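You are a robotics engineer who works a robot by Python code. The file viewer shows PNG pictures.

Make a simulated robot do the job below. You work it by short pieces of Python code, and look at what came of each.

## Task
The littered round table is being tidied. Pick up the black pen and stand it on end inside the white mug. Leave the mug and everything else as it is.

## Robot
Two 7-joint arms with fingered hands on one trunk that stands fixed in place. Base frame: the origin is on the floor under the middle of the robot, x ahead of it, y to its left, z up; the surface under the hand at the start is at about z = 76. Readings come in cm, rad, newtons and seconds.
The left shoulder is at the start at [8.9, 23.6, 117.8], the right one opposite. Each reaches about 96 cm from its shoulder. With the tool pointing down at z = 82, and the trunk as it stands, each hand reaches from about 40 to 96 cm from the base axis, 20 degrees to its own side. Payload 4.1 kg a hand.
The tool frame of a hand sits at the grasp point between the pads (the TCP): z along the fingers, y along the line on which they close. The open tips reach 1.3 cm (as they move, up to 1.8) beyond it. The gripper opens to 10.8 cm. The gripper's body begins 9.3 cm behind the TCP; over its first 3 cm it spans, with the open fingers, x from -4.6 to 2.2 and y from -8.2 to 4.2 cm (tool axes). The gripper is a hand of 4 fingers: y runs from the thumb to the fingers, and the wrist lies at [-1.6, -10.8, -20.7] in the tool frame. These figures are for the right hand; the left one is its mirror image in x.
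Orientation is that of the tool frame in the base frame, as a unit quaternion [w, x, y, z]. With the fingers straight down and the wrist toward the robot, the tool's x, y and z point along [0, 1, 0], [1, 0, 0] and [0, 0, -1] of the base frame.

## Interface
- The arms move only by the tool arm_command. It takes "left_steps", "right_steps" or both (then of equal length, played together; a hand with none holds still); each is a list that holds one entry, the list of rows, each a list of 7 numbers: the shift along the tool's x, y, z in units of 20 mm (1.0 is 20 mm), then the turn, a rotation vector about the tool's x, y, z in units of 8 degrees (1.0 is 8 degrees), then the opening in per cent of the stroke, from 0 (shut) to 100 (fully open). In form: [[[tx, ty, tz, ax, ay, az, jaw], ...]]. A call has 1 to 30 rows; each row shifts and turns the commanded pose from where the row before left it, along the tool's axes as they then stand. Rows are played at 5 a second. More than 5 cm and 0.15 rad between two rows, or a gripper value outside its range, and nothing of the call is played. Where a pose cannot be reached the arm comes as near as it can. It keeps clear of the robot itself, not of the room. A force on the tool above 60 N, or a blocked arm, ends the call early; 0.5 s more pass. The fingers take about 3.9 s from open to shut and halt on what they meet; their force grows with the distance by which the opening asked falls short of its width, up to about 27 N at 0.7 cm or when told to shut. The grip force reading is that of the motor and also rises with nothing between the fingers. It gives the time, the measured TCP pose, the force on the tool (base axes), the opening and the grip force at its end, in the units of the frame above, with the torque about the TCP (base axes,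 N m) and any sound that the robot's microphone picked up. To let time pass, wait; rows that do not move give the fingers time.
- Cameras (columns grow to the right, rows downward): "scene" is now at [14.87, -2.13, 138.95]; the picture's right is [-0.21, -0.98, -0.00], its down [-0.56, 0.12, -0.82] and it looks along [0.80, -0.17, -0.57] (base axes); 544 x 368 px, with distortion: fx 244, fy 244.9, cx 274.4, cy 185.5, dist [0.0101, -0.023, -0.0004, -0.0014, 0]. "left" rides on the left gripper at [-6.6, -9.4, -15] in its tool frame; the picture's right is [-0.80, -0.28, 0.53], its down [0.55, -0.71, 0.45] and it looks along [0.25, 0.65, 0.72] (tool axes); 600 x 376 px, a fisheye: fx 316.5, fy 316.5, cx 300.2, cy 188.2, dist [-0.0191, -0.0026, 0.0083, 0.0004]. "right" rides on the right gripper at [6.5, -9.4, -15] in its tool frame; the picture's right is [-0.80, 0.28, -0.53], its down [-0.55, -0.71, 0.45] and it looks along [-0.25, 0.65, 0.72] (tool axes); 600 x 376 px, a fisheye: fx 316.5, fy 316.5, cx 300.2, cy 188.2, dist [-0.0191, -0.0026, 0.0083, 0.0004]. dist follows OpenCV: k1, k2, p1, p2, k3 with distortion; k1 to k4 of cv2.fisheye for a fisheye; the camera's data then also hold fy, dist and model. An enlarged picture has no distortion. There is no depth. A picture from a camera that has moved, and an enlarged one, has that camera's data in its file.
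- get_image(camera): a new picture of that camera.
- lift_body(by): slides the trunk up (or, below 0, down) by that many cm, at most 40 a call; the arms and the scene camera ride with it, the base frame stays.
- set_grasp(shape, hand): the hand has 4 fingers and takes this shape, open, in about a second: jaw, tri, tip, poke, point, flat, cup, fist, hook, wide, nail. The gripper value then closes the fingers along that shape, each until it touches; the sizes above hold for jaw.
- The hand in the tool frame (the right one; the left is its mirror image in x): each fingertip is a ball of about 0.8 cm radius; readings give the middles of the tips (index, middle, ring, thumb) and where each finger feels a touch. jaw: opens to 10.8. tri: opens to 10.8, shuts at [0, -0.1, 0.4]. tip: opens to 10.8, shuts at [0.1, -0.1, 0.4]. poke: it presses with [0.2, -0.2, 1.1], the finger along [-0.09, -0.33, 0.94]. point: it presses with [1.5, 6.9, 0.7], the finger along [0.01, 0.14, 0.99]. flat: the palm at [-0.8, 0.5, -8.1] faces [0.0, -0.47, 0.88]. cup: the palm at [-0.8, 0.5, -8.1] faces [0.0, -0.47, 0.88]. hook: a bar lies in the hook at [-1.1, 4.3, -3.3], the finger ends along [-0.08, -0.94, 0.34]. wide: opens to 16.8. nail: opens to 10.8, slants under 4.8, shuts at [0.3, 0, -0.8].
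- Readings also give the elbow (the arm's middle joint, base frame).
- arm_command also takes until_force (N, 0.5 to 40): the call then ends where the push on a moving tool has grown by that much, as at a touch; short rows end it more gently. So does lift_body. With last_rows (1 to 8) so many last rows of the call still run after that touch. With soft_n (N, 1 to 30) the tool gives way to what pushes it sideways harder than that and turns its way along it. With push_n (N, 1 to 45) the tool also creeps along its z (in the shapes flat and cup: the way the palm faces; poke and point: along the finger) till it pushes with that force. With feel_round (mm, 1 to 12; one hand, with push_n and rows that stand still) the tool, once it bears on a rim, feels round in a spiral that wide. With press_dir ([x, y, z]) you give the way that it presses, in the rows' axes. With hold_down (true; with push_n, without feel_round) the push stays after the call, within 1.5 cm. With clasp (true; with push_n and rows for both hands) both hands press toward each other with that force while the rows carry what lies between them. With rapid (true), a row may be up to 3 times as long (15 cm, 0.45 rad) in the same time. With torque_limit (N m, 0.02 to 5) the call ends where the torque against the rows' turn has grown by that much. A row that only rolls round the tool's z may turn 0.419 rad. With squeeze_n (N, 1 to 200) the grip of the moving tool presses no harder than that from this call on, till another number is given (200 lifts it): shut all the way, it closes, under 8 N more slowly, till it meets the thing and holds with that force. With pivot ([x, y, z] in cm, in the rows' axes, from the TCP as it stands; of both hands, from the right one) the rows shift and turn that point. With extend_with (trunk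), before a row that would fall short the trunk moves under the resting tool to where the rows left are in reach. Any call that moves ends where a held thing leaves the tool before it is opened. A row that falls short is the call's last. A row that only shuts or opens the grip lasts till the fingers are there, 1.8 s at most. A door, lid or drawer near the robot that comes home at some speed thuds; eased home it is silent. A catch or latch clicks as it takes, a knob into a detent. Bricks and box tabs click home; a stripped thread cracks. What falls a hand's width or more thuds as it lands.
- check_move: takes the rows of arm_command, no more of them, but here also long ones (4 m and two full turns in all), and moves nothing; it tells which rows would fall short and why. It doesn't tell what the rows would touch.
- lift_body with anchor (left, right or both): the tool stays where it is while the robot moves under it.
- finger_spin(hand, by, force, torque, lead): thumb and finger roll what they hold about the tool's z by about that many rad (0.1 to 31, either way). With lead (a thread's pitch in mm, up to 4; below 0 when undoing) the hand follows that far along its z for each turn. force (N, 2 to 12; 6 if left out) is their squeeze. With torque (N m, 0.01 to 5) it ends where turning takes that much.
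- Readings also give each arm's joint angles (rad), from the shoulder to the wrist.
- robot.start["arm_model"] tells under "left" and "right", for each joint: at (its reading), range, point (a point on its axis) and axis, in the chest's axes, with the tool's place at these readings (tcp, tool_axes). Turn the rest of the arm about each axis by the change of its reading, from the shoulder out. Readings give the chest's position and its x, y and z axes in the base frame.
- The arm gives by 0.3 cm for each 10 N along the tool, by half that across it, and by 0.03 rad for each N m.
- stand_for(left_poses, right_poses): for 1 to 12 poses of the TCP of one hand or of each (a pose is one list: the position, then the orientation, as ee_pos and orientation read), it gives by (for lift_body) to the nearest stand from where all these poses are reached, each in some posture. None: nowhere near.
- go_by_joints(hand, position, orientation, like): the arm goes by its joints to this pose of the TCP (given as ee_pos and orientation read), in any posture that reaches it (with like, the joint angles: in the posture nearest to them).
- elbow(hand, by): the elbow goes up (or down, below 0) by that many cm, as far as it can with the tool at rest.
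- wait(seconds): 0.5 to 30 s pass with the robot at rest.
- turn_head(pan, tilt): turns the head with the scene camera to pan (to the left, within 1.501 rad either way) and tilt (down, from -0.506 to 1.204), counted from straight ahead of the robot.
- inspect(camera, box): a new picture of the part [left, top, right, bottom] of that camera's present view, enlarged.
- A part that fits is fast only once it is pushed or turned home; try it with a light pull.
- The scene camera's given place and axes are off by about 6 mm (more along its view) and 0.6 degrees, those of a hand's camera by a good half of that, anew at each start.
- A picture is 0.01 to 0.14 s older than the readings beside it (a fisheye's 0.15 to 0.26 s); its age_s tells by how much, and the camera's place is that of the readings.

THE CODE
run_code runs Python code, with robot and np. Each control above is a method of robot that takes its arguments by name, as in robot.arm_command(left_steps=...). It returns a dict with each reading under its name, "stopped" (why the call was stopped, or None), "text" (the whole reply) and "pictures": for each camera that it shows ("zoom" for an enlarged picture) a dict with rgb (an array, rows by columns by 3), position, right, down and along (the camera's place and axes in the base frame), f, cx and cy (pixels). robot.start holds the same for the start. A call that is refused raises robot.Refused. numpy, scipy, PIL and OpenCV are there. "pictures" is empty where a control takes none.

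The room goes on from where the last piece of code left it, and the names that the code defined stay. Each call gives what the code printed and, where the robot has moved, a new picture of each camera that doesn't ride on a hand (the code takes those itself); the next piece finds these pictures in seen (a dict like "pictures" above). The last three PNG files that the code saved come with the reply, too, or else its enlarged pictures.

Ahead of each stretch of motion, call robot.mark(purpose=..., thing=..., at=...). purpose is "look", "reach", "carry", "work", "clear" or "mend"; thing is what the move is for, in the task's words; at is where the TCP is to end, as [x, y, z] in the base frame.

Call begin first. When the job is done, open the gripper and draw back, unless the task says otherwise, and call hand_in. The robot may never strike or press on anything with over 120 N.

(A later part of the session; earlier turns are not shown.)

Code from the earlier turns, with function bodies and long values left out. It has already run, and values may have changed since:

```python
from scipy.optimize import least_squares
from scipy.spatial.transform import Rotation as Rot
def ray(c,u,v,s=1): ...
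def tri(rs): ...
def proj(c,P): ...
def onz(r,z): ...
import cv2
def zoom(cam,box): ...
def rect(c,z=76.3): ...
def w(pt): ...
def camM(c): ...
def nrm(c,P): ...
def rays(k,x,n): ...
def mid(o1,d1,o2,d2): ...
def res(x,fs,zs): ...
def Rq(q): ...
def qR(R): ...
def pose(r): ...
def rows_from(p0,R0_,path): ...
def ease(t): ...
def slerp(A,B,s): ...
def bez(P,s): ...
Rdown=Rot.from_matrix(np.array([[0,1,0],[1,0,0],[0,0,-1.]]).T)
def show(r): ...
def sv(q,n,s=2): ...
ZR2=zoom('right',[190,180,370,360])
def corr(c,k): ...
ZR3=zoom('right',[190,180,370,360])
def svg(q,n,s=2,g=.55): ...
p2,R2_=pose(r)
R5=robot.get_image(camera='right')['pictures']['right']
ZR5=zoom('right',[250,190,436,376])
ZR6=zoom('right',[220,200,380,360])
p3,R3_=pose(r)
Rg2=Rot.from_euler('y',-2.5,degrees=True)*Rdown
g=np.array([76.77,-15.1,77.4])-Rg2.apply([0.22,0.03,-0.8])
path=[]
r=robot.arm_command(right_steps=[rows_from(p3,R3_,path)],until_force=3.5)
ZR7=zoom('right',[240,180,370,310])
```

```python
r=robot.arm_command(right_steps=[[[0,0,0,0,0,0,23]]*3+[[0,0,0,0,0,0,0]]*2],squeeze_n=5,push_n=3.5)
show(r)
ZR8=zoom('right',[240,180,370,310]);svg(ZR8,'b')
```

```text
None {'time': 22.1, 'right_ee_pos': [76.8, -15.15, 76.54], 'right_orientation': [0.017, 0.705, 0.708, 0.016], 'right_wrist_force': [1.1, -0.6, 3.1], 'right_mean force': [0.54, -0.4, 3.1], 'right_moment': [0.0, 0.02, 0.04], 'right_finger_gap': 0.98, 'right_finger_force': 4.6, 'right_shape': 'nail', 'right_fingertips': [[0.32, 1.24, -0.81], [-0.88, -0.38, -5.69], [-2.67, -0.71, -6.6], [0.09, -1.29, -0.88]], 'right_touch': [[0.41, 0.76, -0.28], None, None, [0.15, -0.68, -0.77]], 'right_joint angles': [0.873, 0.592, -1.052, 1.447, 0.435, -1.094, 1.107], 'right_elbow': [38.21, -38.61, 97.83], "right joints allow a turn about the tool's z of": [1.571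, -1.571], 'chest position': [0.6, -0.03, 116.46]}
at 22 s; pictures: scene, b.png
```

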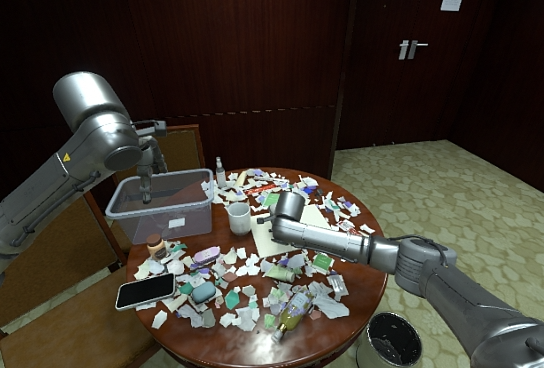

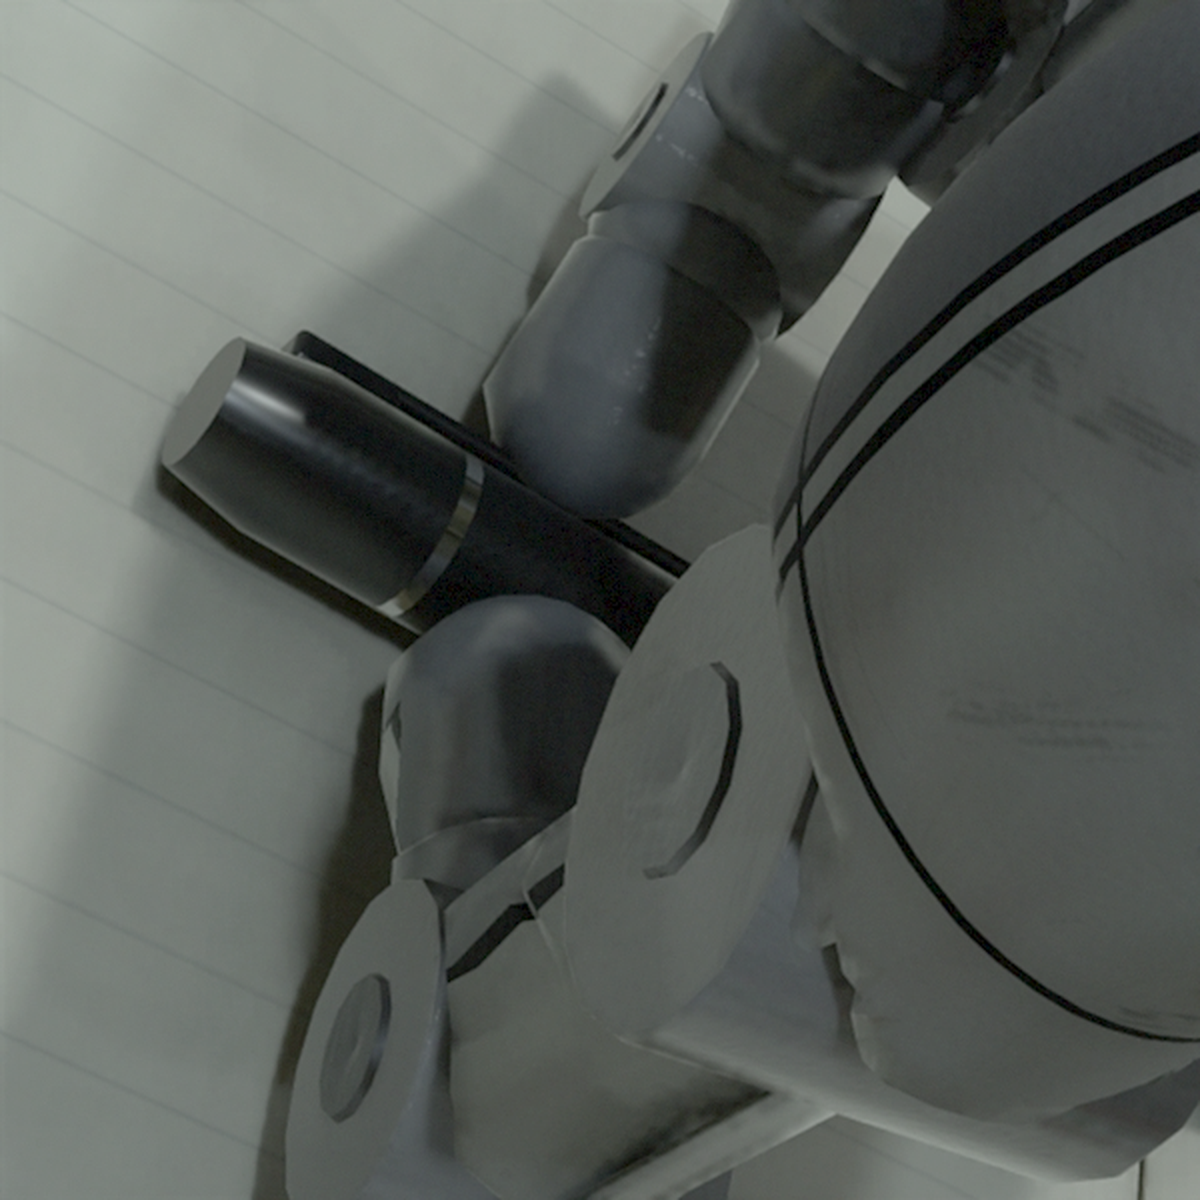

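```python
p2,R2_=pose(r)
path=[(p2+[0,0,d],R2_,0) for d in np.cumsum([.4,.6,.8,.8,.8,.6])]
robot.mark(purpose='carry',thing='black pen',at=list(map(float,path[-1][0])))
r=robot.arm_command(right_steps=[rows_from(p2,R2_,path)])
show(r)
R5=robot.get_image(camera='right')['pictures']['right'];sv(R5,'a')
ZR9=zoom('right',[240,180,370,310]);svg(ZR9,'b')
ZR10=zoom('right',[250,190,436,376]);svg(ZR10,'c')
```

```text
None {'time': 23.9, 'right_ee_pos': [76.89, -15.23, 80.15], 'right_orientation': [0.017, 0.705, 0.708, 0.016], 'right_wrist_force': [0.2, 0.5, 0.0], 'right_moment': [0.02, 0.03, -0.01], 'right_finger_gap': 0.67, 'right_finger_force': 4.7, 'right_shape': 'nail', 'right_fingertips': [[0.24, 1.17, -0.66], [-0.86, -0.34, -6.21], [-2.71, -0.56, -6.92], [0.24, -1.2, -0.88]], 'right_touch': [[-0.18, 0.69, -0.03], None, None, [-0.01, -0.61, -0.51]], 'right_joint angles': [0.906, 0.621, -1.019, 1.517, 0.482, -1.171, 1.089], 'right_elbow': [39.14, -39.35, 99.93], "right joints allow a turn about the tool's z of": [1.745, -1.745], 'chest position': [0.64, -0.03, 116.45]}
at 24 s; pictures: scene, a.png, b.png, c.png
```

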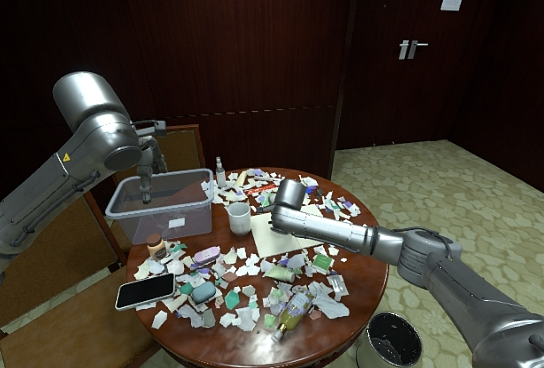

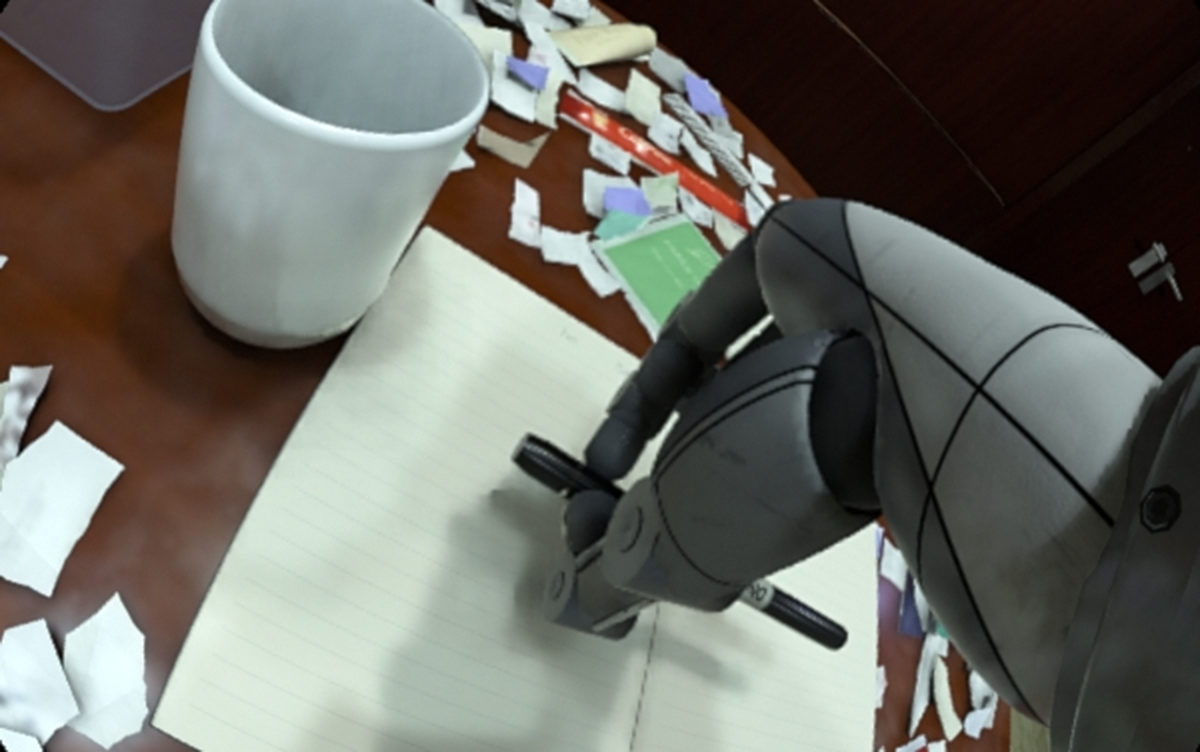

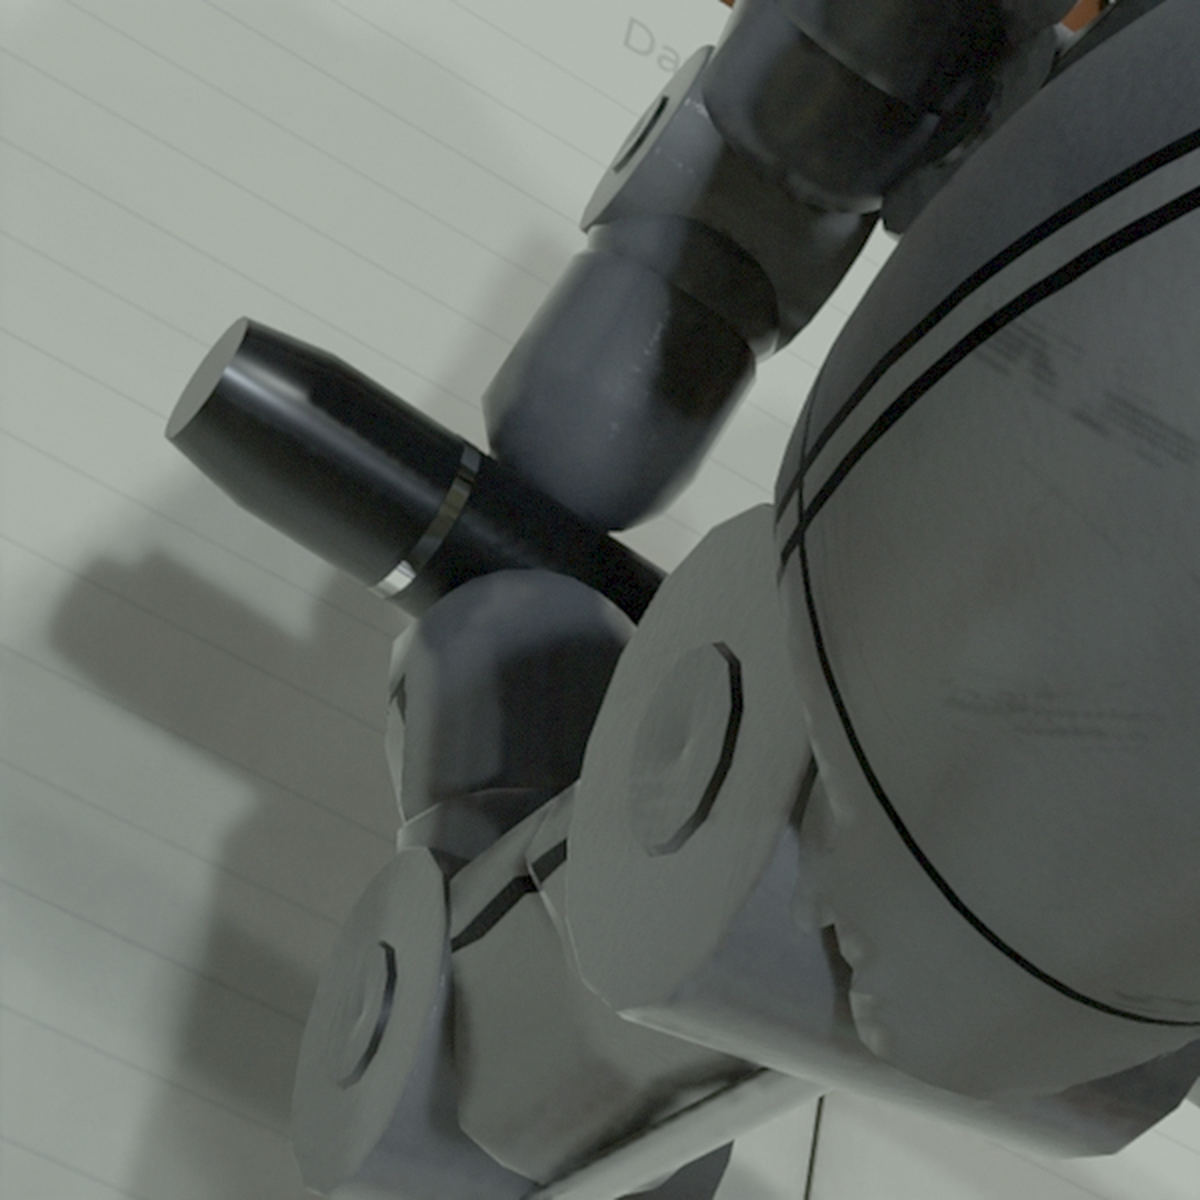

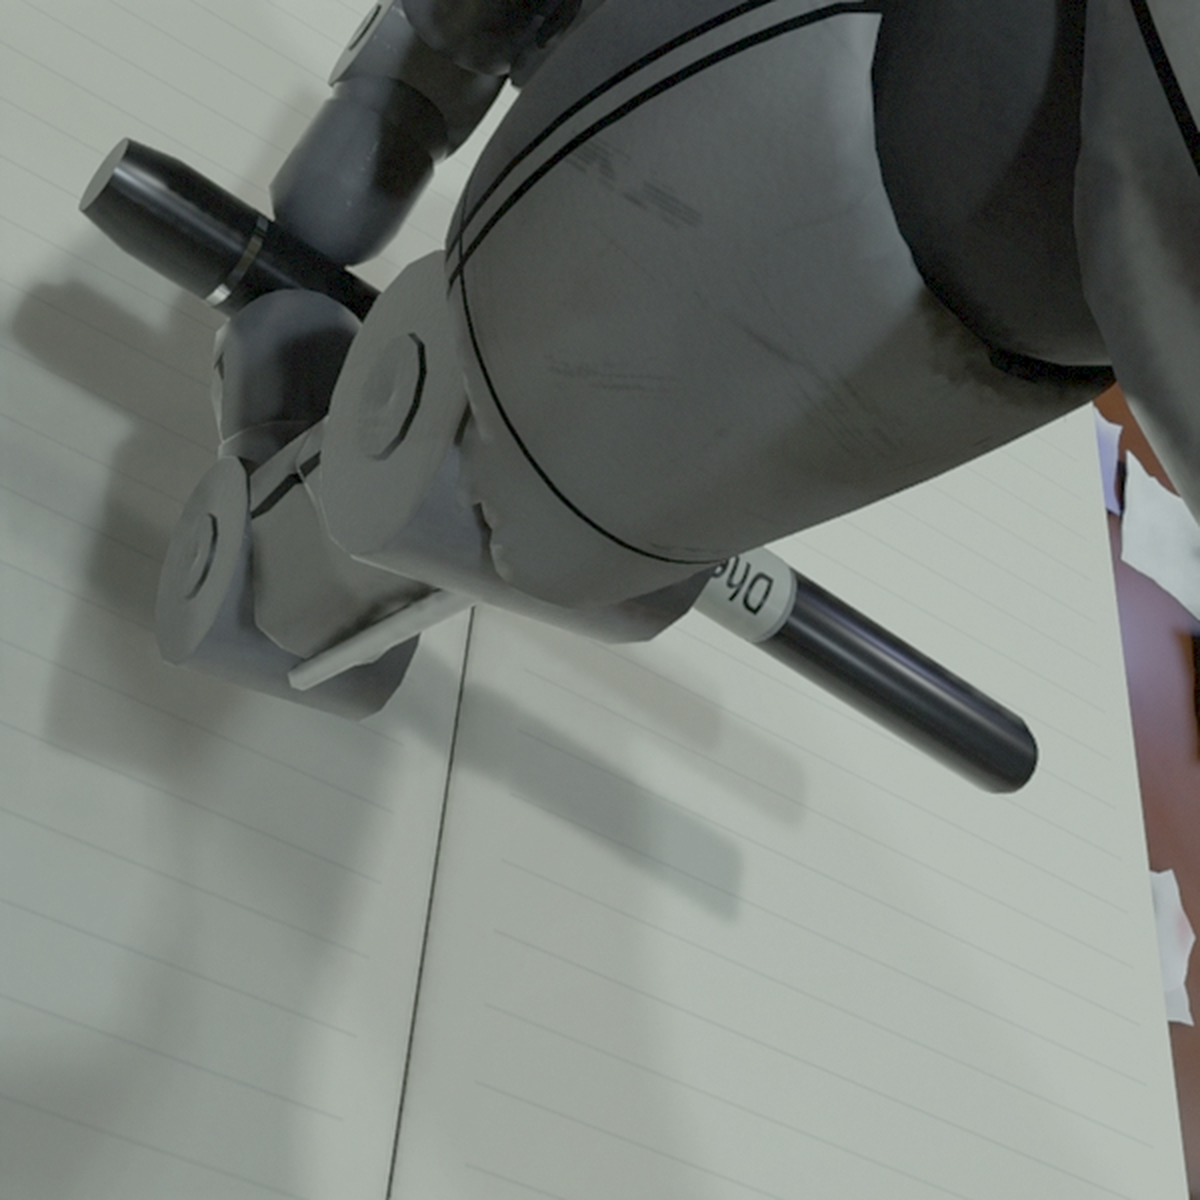

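```python
ZM=zoom('right',[75,0,255,180]);sv(ZM,'a')
ZL3=zoom('left',[420,85,585,195]);svg(ZL3,'b')
p4,R4_=pose(r)
def totool(P): return R4_.inv().apply(P-p4)
for zt in (-.9,-.7,-.5,0,.5):
    out=[]
    for c,uv in ((ZR9,(207,378)),(ZR10,(1010,757))):
        o,d=ray(c,*uv,2);o=totool(o);d=R4_.inv().apply(d);out.append(onz((o,d),zt))
    print(zt,np.round(out,2).tolist())
for c,uv,zt in ((ZR9,(595,425),-.7),(ZR9,(525,690),-.88)):
    o,d=ray(c,*uv,2);print(onz((totool(o),R4_.inv().apply(d)),zt))
```

```text
-0.9 [[3.1, -0.43, -0.9], [-10.54, -0.61, -0.9]]
-0.7 [[3.05, -0.31, -0.7], [-10.78, -0.49, -0.7]]
-0.5 [[3.0, -0.18, -0.5], [-11.02, -0.36, -0.5]]
0 [[2.88, 0.14, 0.0], [-11.63, -0.05, 0.0]]
0.5 [[2.75, 0.46, 0.5], [-12.23, 0.26, 0.5]]
[ 0.41424107  1.03854462 -0.7       ]
[ 0.35103972 -1.12791149 -0.88      ]
at 24 s; pictures: a.png, b.png
```

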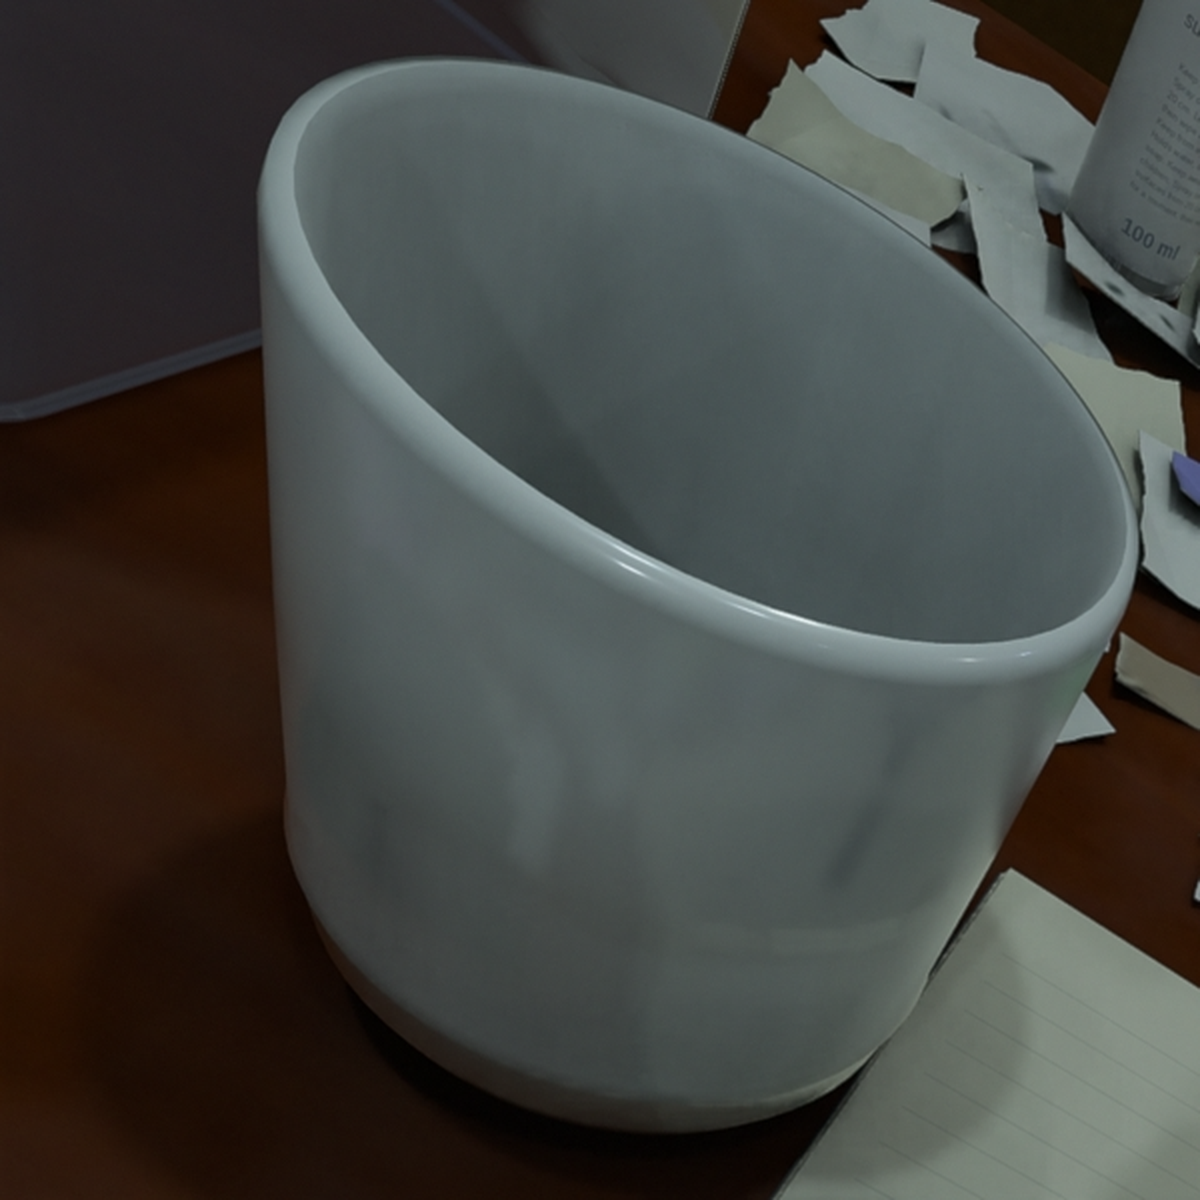

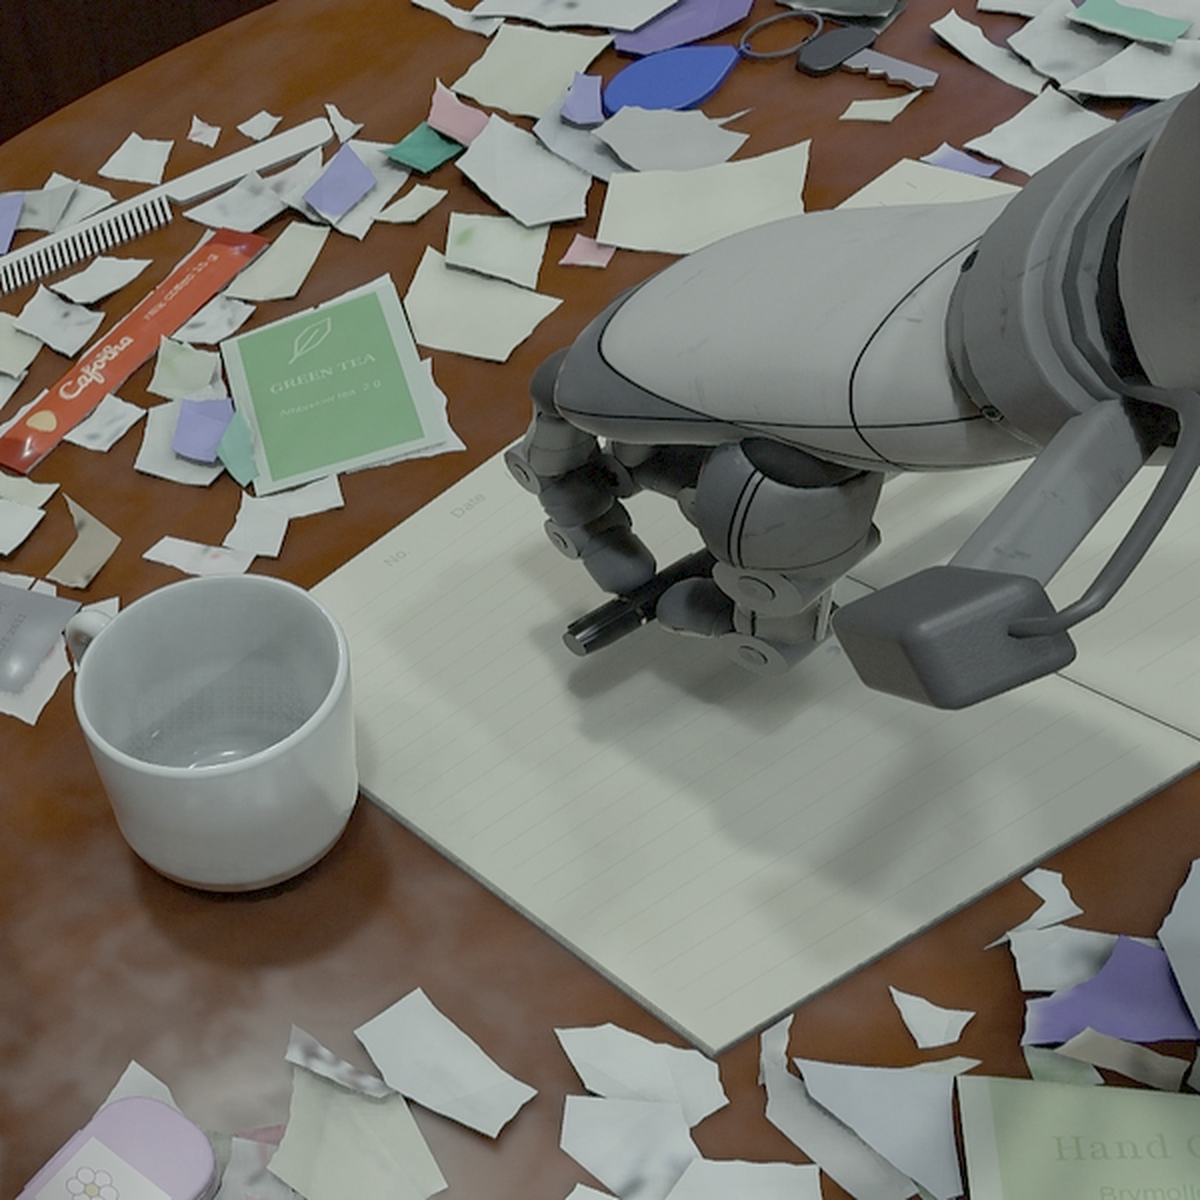

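```python
rimM=[(259,200),(280,125),(350,70),(440,55),(570,74),(700,117),(830,178),(940,255),(1050,360),(1115,455),(1138,540),(1125,615),(1070,668),(970,686),(850,674),(720,638),(580,570),(440,480),(340,380),(280,280)]
for c in (ZM,corr(ZM,'R')):
    f=lambda x:[np.hypot(*(onz(ray(c,*uv,2),x[2])[:2]-x[:2]))-3.85 for uv in rimM]
    s=least_squares(f,[79.7,-2.8,86.4]);print(s.x,np.std(s.fun))
print(totool(tri([ray(corr(ZL3,'L'),574,644,2),ray(corr(ZR9,'R'),207,378,2)])[0]))
am=robot.start['arm_model']['right']
def fk(q,rr_=r):
    R=np.eye(3);t=np.zeros(3);P=[];A=[]
    for i in range(7):
        a=np.array(am['axis'][i]);pt=np.array(am['point'][i]);P.append(R@pt+t);A.append(R@a)
        Ri=Rot.from_rotvec(a/np.linalg.norm(a)*(q[i]-am['at'][i])).as_matrix()
        t=t+R@(pt-Ri@pt);R=R@Ri
    C=np.array(rr_['chest axes']).T;c0=np.array(rr_['chest position'])
    return c0+C@(R@np.array(am['tcp'])+t),Rot.from_matrix(C@R@np.array(am['tool_axes']).T),c0+np.array(P)@C.T,np.array(A)@C.T
def ik(pp,RR,q0):
    def f(q):
        a,b,_,_=fk(q);return np.r_[a-pp,(b*RR.inv()).as_rotvec()*30,(q-q0)*.3]
    return least_squares(f,q0).x
tail=np.array([-10.3,-.55,-.85])
Rp=Rot.from_euler('y',-1.5,degrees=True)*Rot.from_euler('x',90,degrees=True)*Rdown
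above=np.array([79.6,-3.4,88.6])-Rp.apply(tail);print(above,Rp.apply(tail))
N=22
path=[(bez([p4,p4+[0,0,12],above+[-2,-10,2.5],above],ease(i/N)),slerp(R4_,Rp,ease(i/N)),0) for i in range(1,N+1)]
q=np.array(r['right_joint angles']);print(fk(q)[0])
for pp,RR,_ in path+[(above-[0,0,5],Rp,0),(above-[0,0,11],Rp,0)]:
    q=ik(pp,RR,q);_,_,P,A=fk(q);print(pp.round(1),(pp+RR.apply(tail)).round(1),q.round(2),P[3].round(0),P[5].round(0),A[5].round(2))
rows=rows_from(p4,R4_,path);print(max(np.linalg.norm(x[3:6])*8 for x in rows))
print(robot.check_move(right_steps=[rows+[[-5.5,0,0,0,0,0,0]]])['text'])
```

```text
[79.09119596 -2.71072706 86.77040489] 0.08530266539626004
[79.53938118 -2.69668947 86.36145439] 0.0679754567185681
[ 3.22303627 -0.55075731 -1.3493298 ]
[79.88018896 -2.55       98.91086777] [ -0.28018896  -0.85       -10.31086777]
[ 76.61264491 -15.13689674  80.54396273]
[ 76.9 -15.2  80.4] [ 76.3 -25.5  81.1] [ 0.91  0.62 -1.02  1.5   0.49 -1.15  1.08] [ 39. -39.  99.] [ 65. -17. 101.] [ 0.68 -0.47  0.56]
[ 76.9 -15.2  81. ] [ 76.4 -25.6  81.4] [ 0.9   0.63 -1.    1.52  0.51 -1.14  1.08] [ 39. -39. 100.] [ 65. -18. 101.] [ 0.68 -0.48  0.55]
[ 76.9 -15.2  82. ] [ 76.4 -25.5  82. ] [ 0.9   0.65 -0.97  1.54  0.54 -1.13  1.08] [ 39. -40. 100.] [ 65. -18. 102.] [ 0.68 -0.51  0.52]
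[ 76.9 -15.2  83.2] [ 76.4 -25.5  82.6] [ 0.89  0.67 -0.94  1.56  0.58 -1.11  1.08] [ 39. -41. 100.] [ 65. -20. 103.] [ 0.68 -0.54  0.49]
[ 76.9 -15.1  84.7] [ 76.5 -25.3  83.4] [ 0.89  0.69 -0.9   1.58  0.64 -1.09  1.08] [ 38. -42. 100.] [ 65. -21. 104.] [ 0.68 -0.57  0.45]
[ 77.  -14.9  86.4] [ 76.5 -25.1  84.3] [ 0.88  0.71 -0.86  1.6   0.7  -1.05  1.07] [ 38. -42. 101.] [ 65. -22. 105.] [ 0.69 -0.61  0.4 ]
[ 77.1 -14.7  88.2] [ 76.6 -24.6  85.2] [ 0.87  0.72 -0.82  1.62  0.76 -1.02  1.07] [ 38. -43. 101.] [ 65. -24. 106.] [ 0.69 -0.64  0.35]
[ 77.2 -14.4  90. ] [ 76.8 -23.9  86. ] [ 0.86  0.74 -0.77  1.63  0.83 -0.98  1.07] [ 37. -44. 101.] [ 66. -25. 107.] [ 0.69 -0.67  0.28]
[ 77.3 -13.9  91.8] [ 76.9 -23.   86.9] [ 0.85  0.74 -0.72  1.63  0.91 -0.94  1.06] [ 37. -44. 101.] [ 66. -26. 108.] [ 0.69 -0.7   0.2 ]
[ 77.4 -13.4  93.4] [ 77.1 -21.9  87.6] [ 0.84  0.74 -0.68  1.63  0.98 -0.89  1.05] [ 37. -44. 101.] [ 66. -28. 108.] [ 0.69 -0.72  0.12]
[ 77.6 -12.6  95. ] [ 77.3 -20.5  88.3] [ 0.83  0.74 -0.64  1.62  1.05 -0.84  1.04] [ 37. -44. 100.] [ 66. -28. 108.] [ 0.69 -0.73  0.04]
[ 77.9 -11.8  96.3] [ 77.6 -18.9  88.8] [ 0.82  0.72 -0.6   1.61  1.12 -0.8   1.03] [ 37. -44. 100.] [ 67. -29. 108.] [ 0.68 -0.73 -0.05]
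[ 78.1 -10.8  97.4] [ 77.8 -17.1  89.2] [ 0.81  0.7  -0.56  1.59  1.18 -0.75  1.01] [ 37. -43.  99.] [ 67. -29. 107.] [ 0.68 -0.72 -0.14]
[78.4 -9.7 98.2] [ 78.1 -15.2  89.4] [ 0.8   0.67 -0.53  1.57  1.24 -0.7   0.99] [ 37. -42.  98.] [ 67. -29. 106.] [ 0.67 -0.7  -0.24]
[78.6 -8.5 98.8] [ 78.3 -13.1  89.5] [ 0.78  0.63 -0.51  1.55  1.3  -0.66  0.96] [ 37. -41.  97.] [ 68. -28. 105.] [ 0.66 -0.67 -0.33]
[78.9 -7.3 99.2] [ 78.6 -11.1  89.5] [ 0.77  0.59 -0.48  1.52  1.36 -0.62  0.93] [ 37. -40.  97.] [ 68. -28. 103.] [ 0.65 -0.63 -0.42]
[79.1 -6.1 99.3] [78.9 -9.1 89.4] [ 0.77  0.55 -0.46  1.49  1.42 -0.58  0.88] [ 37. -39.  96.] [ 68. -27. 102.] [ 0.63 -0.59 -0.51]
[79.4 -5.  99.3] [79.1 -7.2 89.2] [ 0.76  0.51 -0.43  1.46  1.48 -0.56  0.83] [ 37. -38.  95.] [ 69. -26. 100.] [ 0.6  -0.53 -0.59]
[79.6 -4.  99.2] [79.3 -5.7 89. ] [ 0.75  0.47 -0.41  1.43  1.54 -0.54  0.77] [ 37. -36.  94.] [ 69. -25.  99.] [ 0.57 -0.48 -0.67]
[79.7 -3.2 99.1] [79.5 -4.5 88.8] [ 0.75  0.44 -0.39  1.41  1.58 -0.53  0.72] [ 37. -35.  94.] [ 69. -24.  98.] [ 0.55 -0.43 -0.72]
[79.8 -2.7 99. ] [79.6 -3.7 88.7] [ 0.75  0.42 -0.37  1.39  1.61 -0.53  0.69] [ 37. -35.  93.] [ 69. -23.  97.] [ 0.53 -0.39 -0.76]
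[79.9 -2.5 98.9] [79.6 -3.4 88.6] [ 0.75  0.41 -0.37  1.38  1.62 -0.53  0.68] [ 37. -34.  93.] [ 69. -23.  97.] [ 0.52 -0.38 -0.77]
[79.9 -2.5 93.9] [79.6 -3.4 83.6] [ 0.72  0.34 -0.3   1.27  1.71 -0.59  0.46] [ 36. -32.  91.] [ 69. -23.  92.] [ 0.38 -0.27 -0.89]
[79.9 -2.5 87.9] [79.6 -3.4 77.6] [ 0.7   0.26 -0.2   1.09  1.81 -0.68  0.2 ] [ 36. -30.  90.] [ 69. -23.  86.] [ 0.18 -0.12 -0.98]
6.125182290849918
every row is in reach
right fingertips at the last pose, as now bent (base frame): [[81.2, -3.2, 88.4], [79.8, -8.7, 87.2], [79.6, -9.4, 85.4], [78.9, -3.4, 88.3]]
at 24 s; pictures: scene
```

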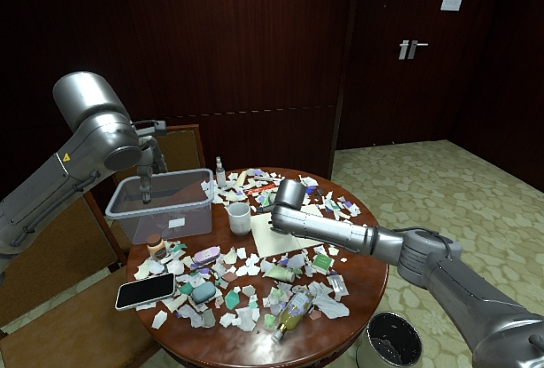

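```python
above=np.array([79.4,-3.7,88.4])-Rp.apply(tail)
N=22
path=[(bez([p4,p4+[0,0,12],above+[-2,-10,2.5],above],ease(i/N)),slerp(R4_,Rp,ease(i/N)),0) for i in range(1,N+1)]
robot.mark(purpose='carry',thing='black pen',at=list(map(float,above)))
r=robot.arm_command(right_steps=[rows_from(p4,R4_,path)])
show(r)
R6=robot.get_image(camera='right')['pictures']['right'];sv(R6,'a')
ZS4=zoom('scene',[190,155,320,243]);svg(ZS4,'b',g=.7)
ZL4=zoom('left',[400,10,590,200]);svg(ZL4,'c',g=.7)
```

```text
None {'time': 28.7, 'right_ee_pos': [79.75, -2.8, 98.82], 'right_orientation': [-0.493, 0.496, 0.505, 0.505], 'right_wrist_force': [0.0, 0.2, 0.1], 'right_moment': [0.03, 0.03, -0.03], 'right_finger_gap': 0.64, 'right_finger_force': 5.4, 'right_shape': 'nail', 'right_fingertips': [[0.24, 1.17, -0.66], [-0.86, -0.34, -6.21], [-2.71, -0.56, -6.92], [0.24, -1.2, -0.88]], 'right_touch': [[-0.18, 0.74, -0.04], None, None, [0.06, -0.67, -0.47]], 'right_joint angles': [0.74, 0.438, -0.4, 1.415, 1.611, -0.499, 0.714], 'right_elbow': [36.0, -35.79, 93.38], "right joints allow a turn about the tool's z of": [1.745, -0.873], 'chest position': [0.64, -0.02, 116.46]}
at 29 s; pictures: scene, a.png, b.png, c.png
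```

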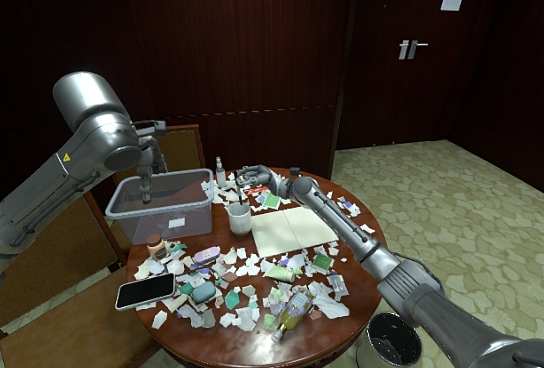

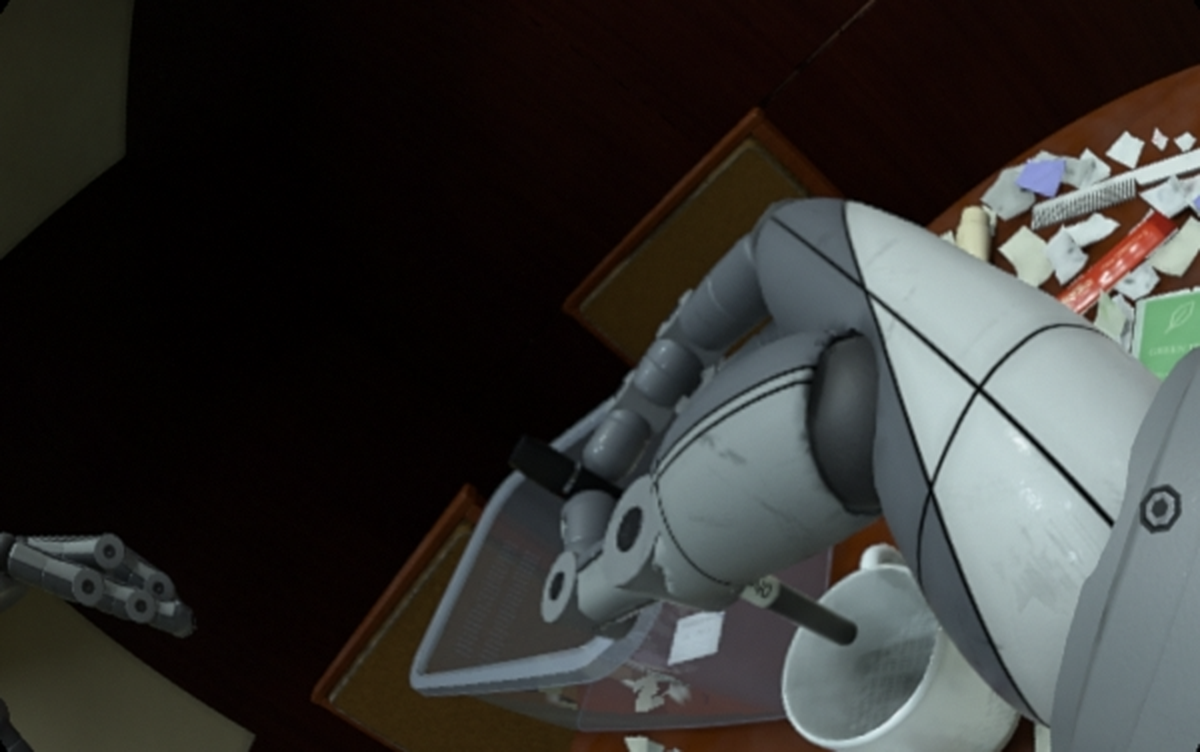

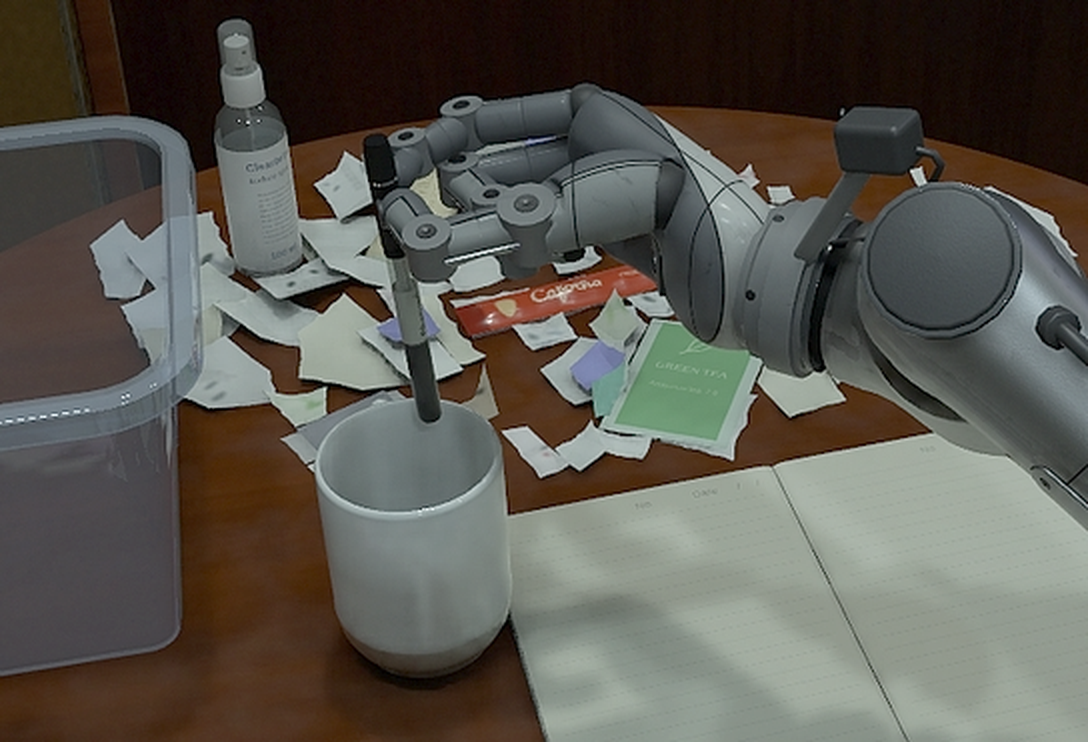

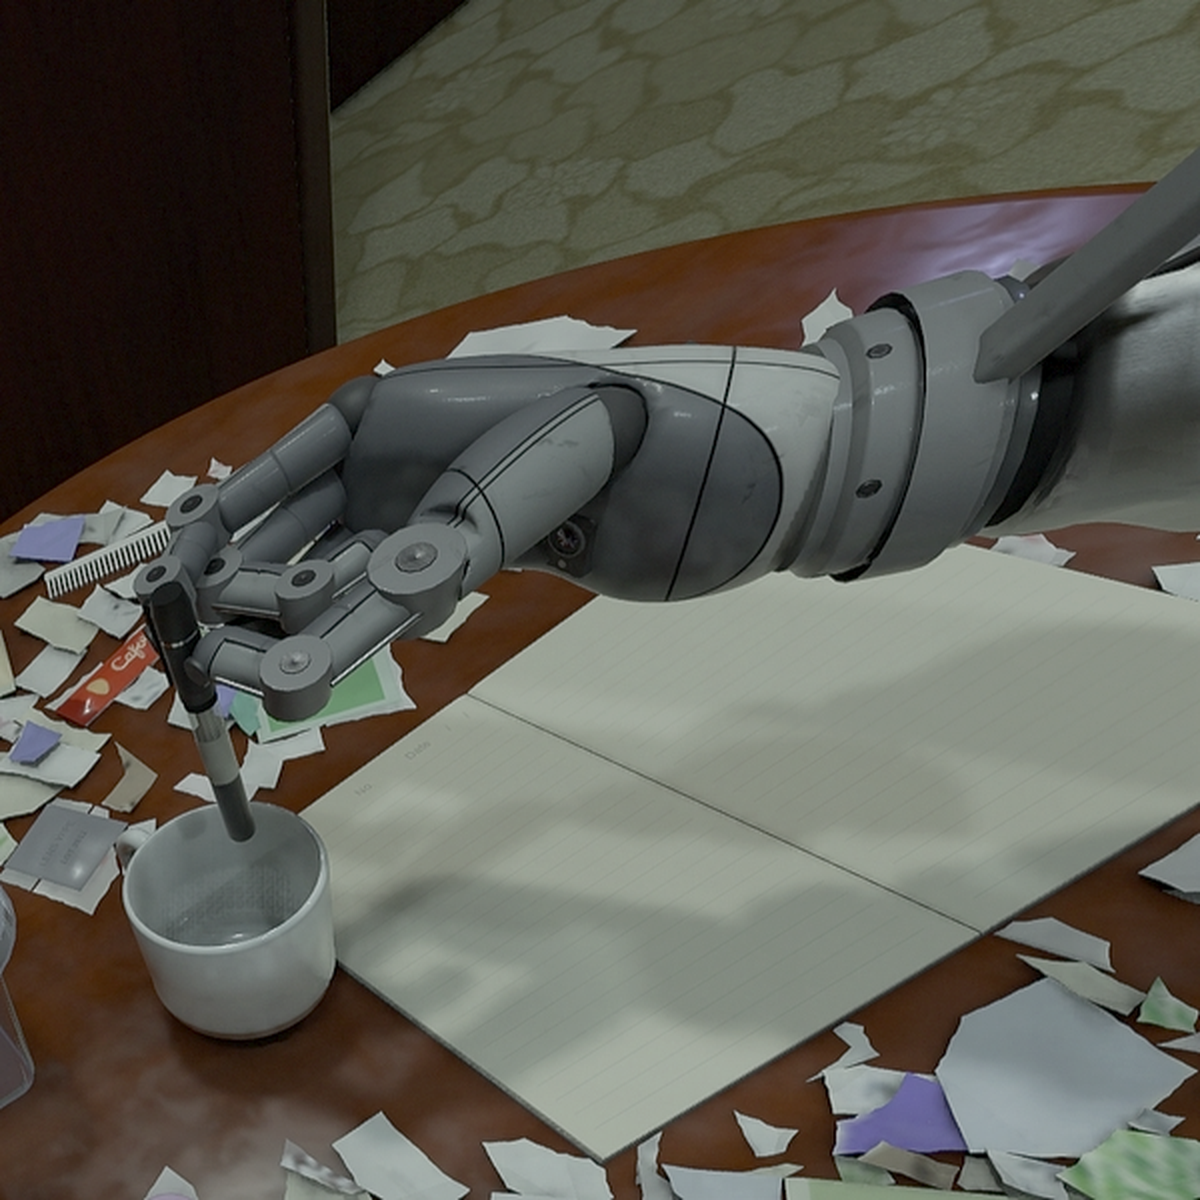

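```python
cS,cL=corr(ZS4,'S'),corr(ZL4,'L')
def fray(c,u,v):
    u=(u+.5)/2-.5;v=(v+.5)/2-.5
    n=cv2.fisheye.undistortPoints(np.array([[[u,v]]]),np.array([[c['f'],0,c['cx']],[0,c['fy'],c['cy']],[0,0,1]]),c['dist'])[0,0]
    d=c['along']+n[0]*c['right']+n[1]*c['down'];return c['position'],d/np.linalg.norm(d)
cR=corr(R6,'R')
p5,R5_=pose(r)
for k,(a,b,c) in {'tail':((430,415),(241,832),(849,634)),'cap':((375,139),(163,594),(517,450)),'thumbIP':((426,231),(294,662),(556,586)),'thumbMCP':((525,202),(416,556),(629,528)),'midPIP':((457,160),(215,567),None),'midDIP':((490,192),(302,579),None),'idxDIP':((406,137),(155,575),None)}.items():
    rs=[ray(cS,*a,2),ray(cL,*b,2)]+([fray(cR,*c)] if c else [])
    x,e=tri(rs);print(k,x.round(2),e,R5_.inv().apply(x-p5).round(2))
rm=[ray(cS,*uv,2) for uv in [(315,462),(335,424),(400,400),(470,409),(502,450),(480,495),(410,517),(340,503)]]+[ray(cL,*uv,2) for uv in [(122,888),(145,842),(190,812),(280,808),(322,843),(328,880),(290,928),(210,953),(145,932)]]+[fray(cR,*uv) for uv in [(783,680),(795,630),(860,570),(900,565),(800,735),(946,630),(930,700),(880,750)]]
s=least_squares(lambda x:[np.hypot(*(onz(q,x[2])[:2]-x[:2]))-x[3] for q in rm],[79.7,-2.8,86.4,3.8]);print(s.x,s.fun.round(2))
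```

```text
tail [79.61 -3.89 88.37] [0.15, 0.16, 0.08] [-10.45  -0.36  -1.06]
cap [ 79.52  -2.9  101.56] [0.05, 0.19, 0.15] [ 2.74 -0.18 -0.11]
thumbIP [76.01 -4.26 99.61] [0.07, 0.18, 0.12] [ 0.86 -3.72 -1.48]
thumbMCP [ 76.21  -7.94 100.18] [0.12, 0.21, 0.13] [ 1.41 -3.49 -5.15]
midPIP [81.76 -5.87 98.89] [0.08, 0.08] [ 0.01  2.02 -3.07]
midDIP [78.94 -6.79 99.03] [0.12, 0.12] [ 0.21 -0.8  -3.99]
idxDIP [ 81.92  -4.04 100.05] [0.09, 0.09] [ 1.18  2.2  -1.24]
[79.6594988  -2.86560378 86.37367832  3.86348221] [ 0.02  0.26  0.11 -0.01 -0.16 -0.11 -0.31 -0.2  -0.05 -0.22 -0.27 -0.29
 -0.2   0.02  0.08  0.09 -0.03 -0.09  0.21  0.14  0.13 -0.12  0.15  0.39
  0.44]
at 29 s; pictures: none, as the robot has not moved
```

```python
tail=np.array([-10.45,-.3,-1.06])
Rf=Rot.from_euler('x',5,degrees=True)*R5_
pf=np.array([80.05,-4.45,88.0]);print(pf+Rf.apply(tail),pf+Rf.apply([-1.6,-10.8,-20.7]))
pm=np.array([80.05,-4.45,91.6])
N=8
path=[(bez([p5,p5+[0,-.3,-3],pm+[0,0,2],pm],ease(i/N)),slerp(R5_,Rf,ease(i/N)),0) for i in range(1,N+1)]
robot.mark(purpose='carry',thing='black pen',at=list(map(float,pf)))
r=robot.arm_command(right_steps=[rows_from(p5,R5_,path)])
show(r)
R7=robot.get_image(camera='right')['pictures']['right'];sv(R7,'a')
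ZS5=zoom('scene',[210,170,320,245]);svg(ZS5,'b',g=.7)
ZL5=zoom('left',[425,75,545,195]);svg(ZL5,'c',g=.7)
```

```text
[79.96634041 -4.62579285 77.49389711] [ 69.22326134 -24.8900894   84.43987707]
None {'time': 30.8, 'right_ee_pos': [79.95, -4.34, 91.77], 'right_orientation': [-0.516, 0.473, 0.48, 0.529], 'right_wrist_force': [-0.3, -0.4, -0.8], 'right_moment': [0.0, 0.03, -0.01], 'right_finger_gap': 0.68, 'right_finger_force': 4.7, 'right_shape': 'nail', 'right_fingertips': [[0.24, 1.17, -0.66], [-0.86, -0.34, -6.21], [-2.71, -0.56, -6.92], [0.24, -1.2, -0.88]], 'right_touch': [[-0.22, 0.7, -0.02], None, None, [0.11, -0.6, -0.5]], 'right_joint angles': [0.686, 0.3, -0.188, 1.173, 1.866, -0.67, 0.269], 'right_elbow': [34.72, -31.42, 90.45], "right joints allow a turn about the tool's z of": [1.745, -0.524], 'chest position': [0.63, -0.02, 116.46]}
at 31 s; pictures: scene, a.png, b.png, c.png
```

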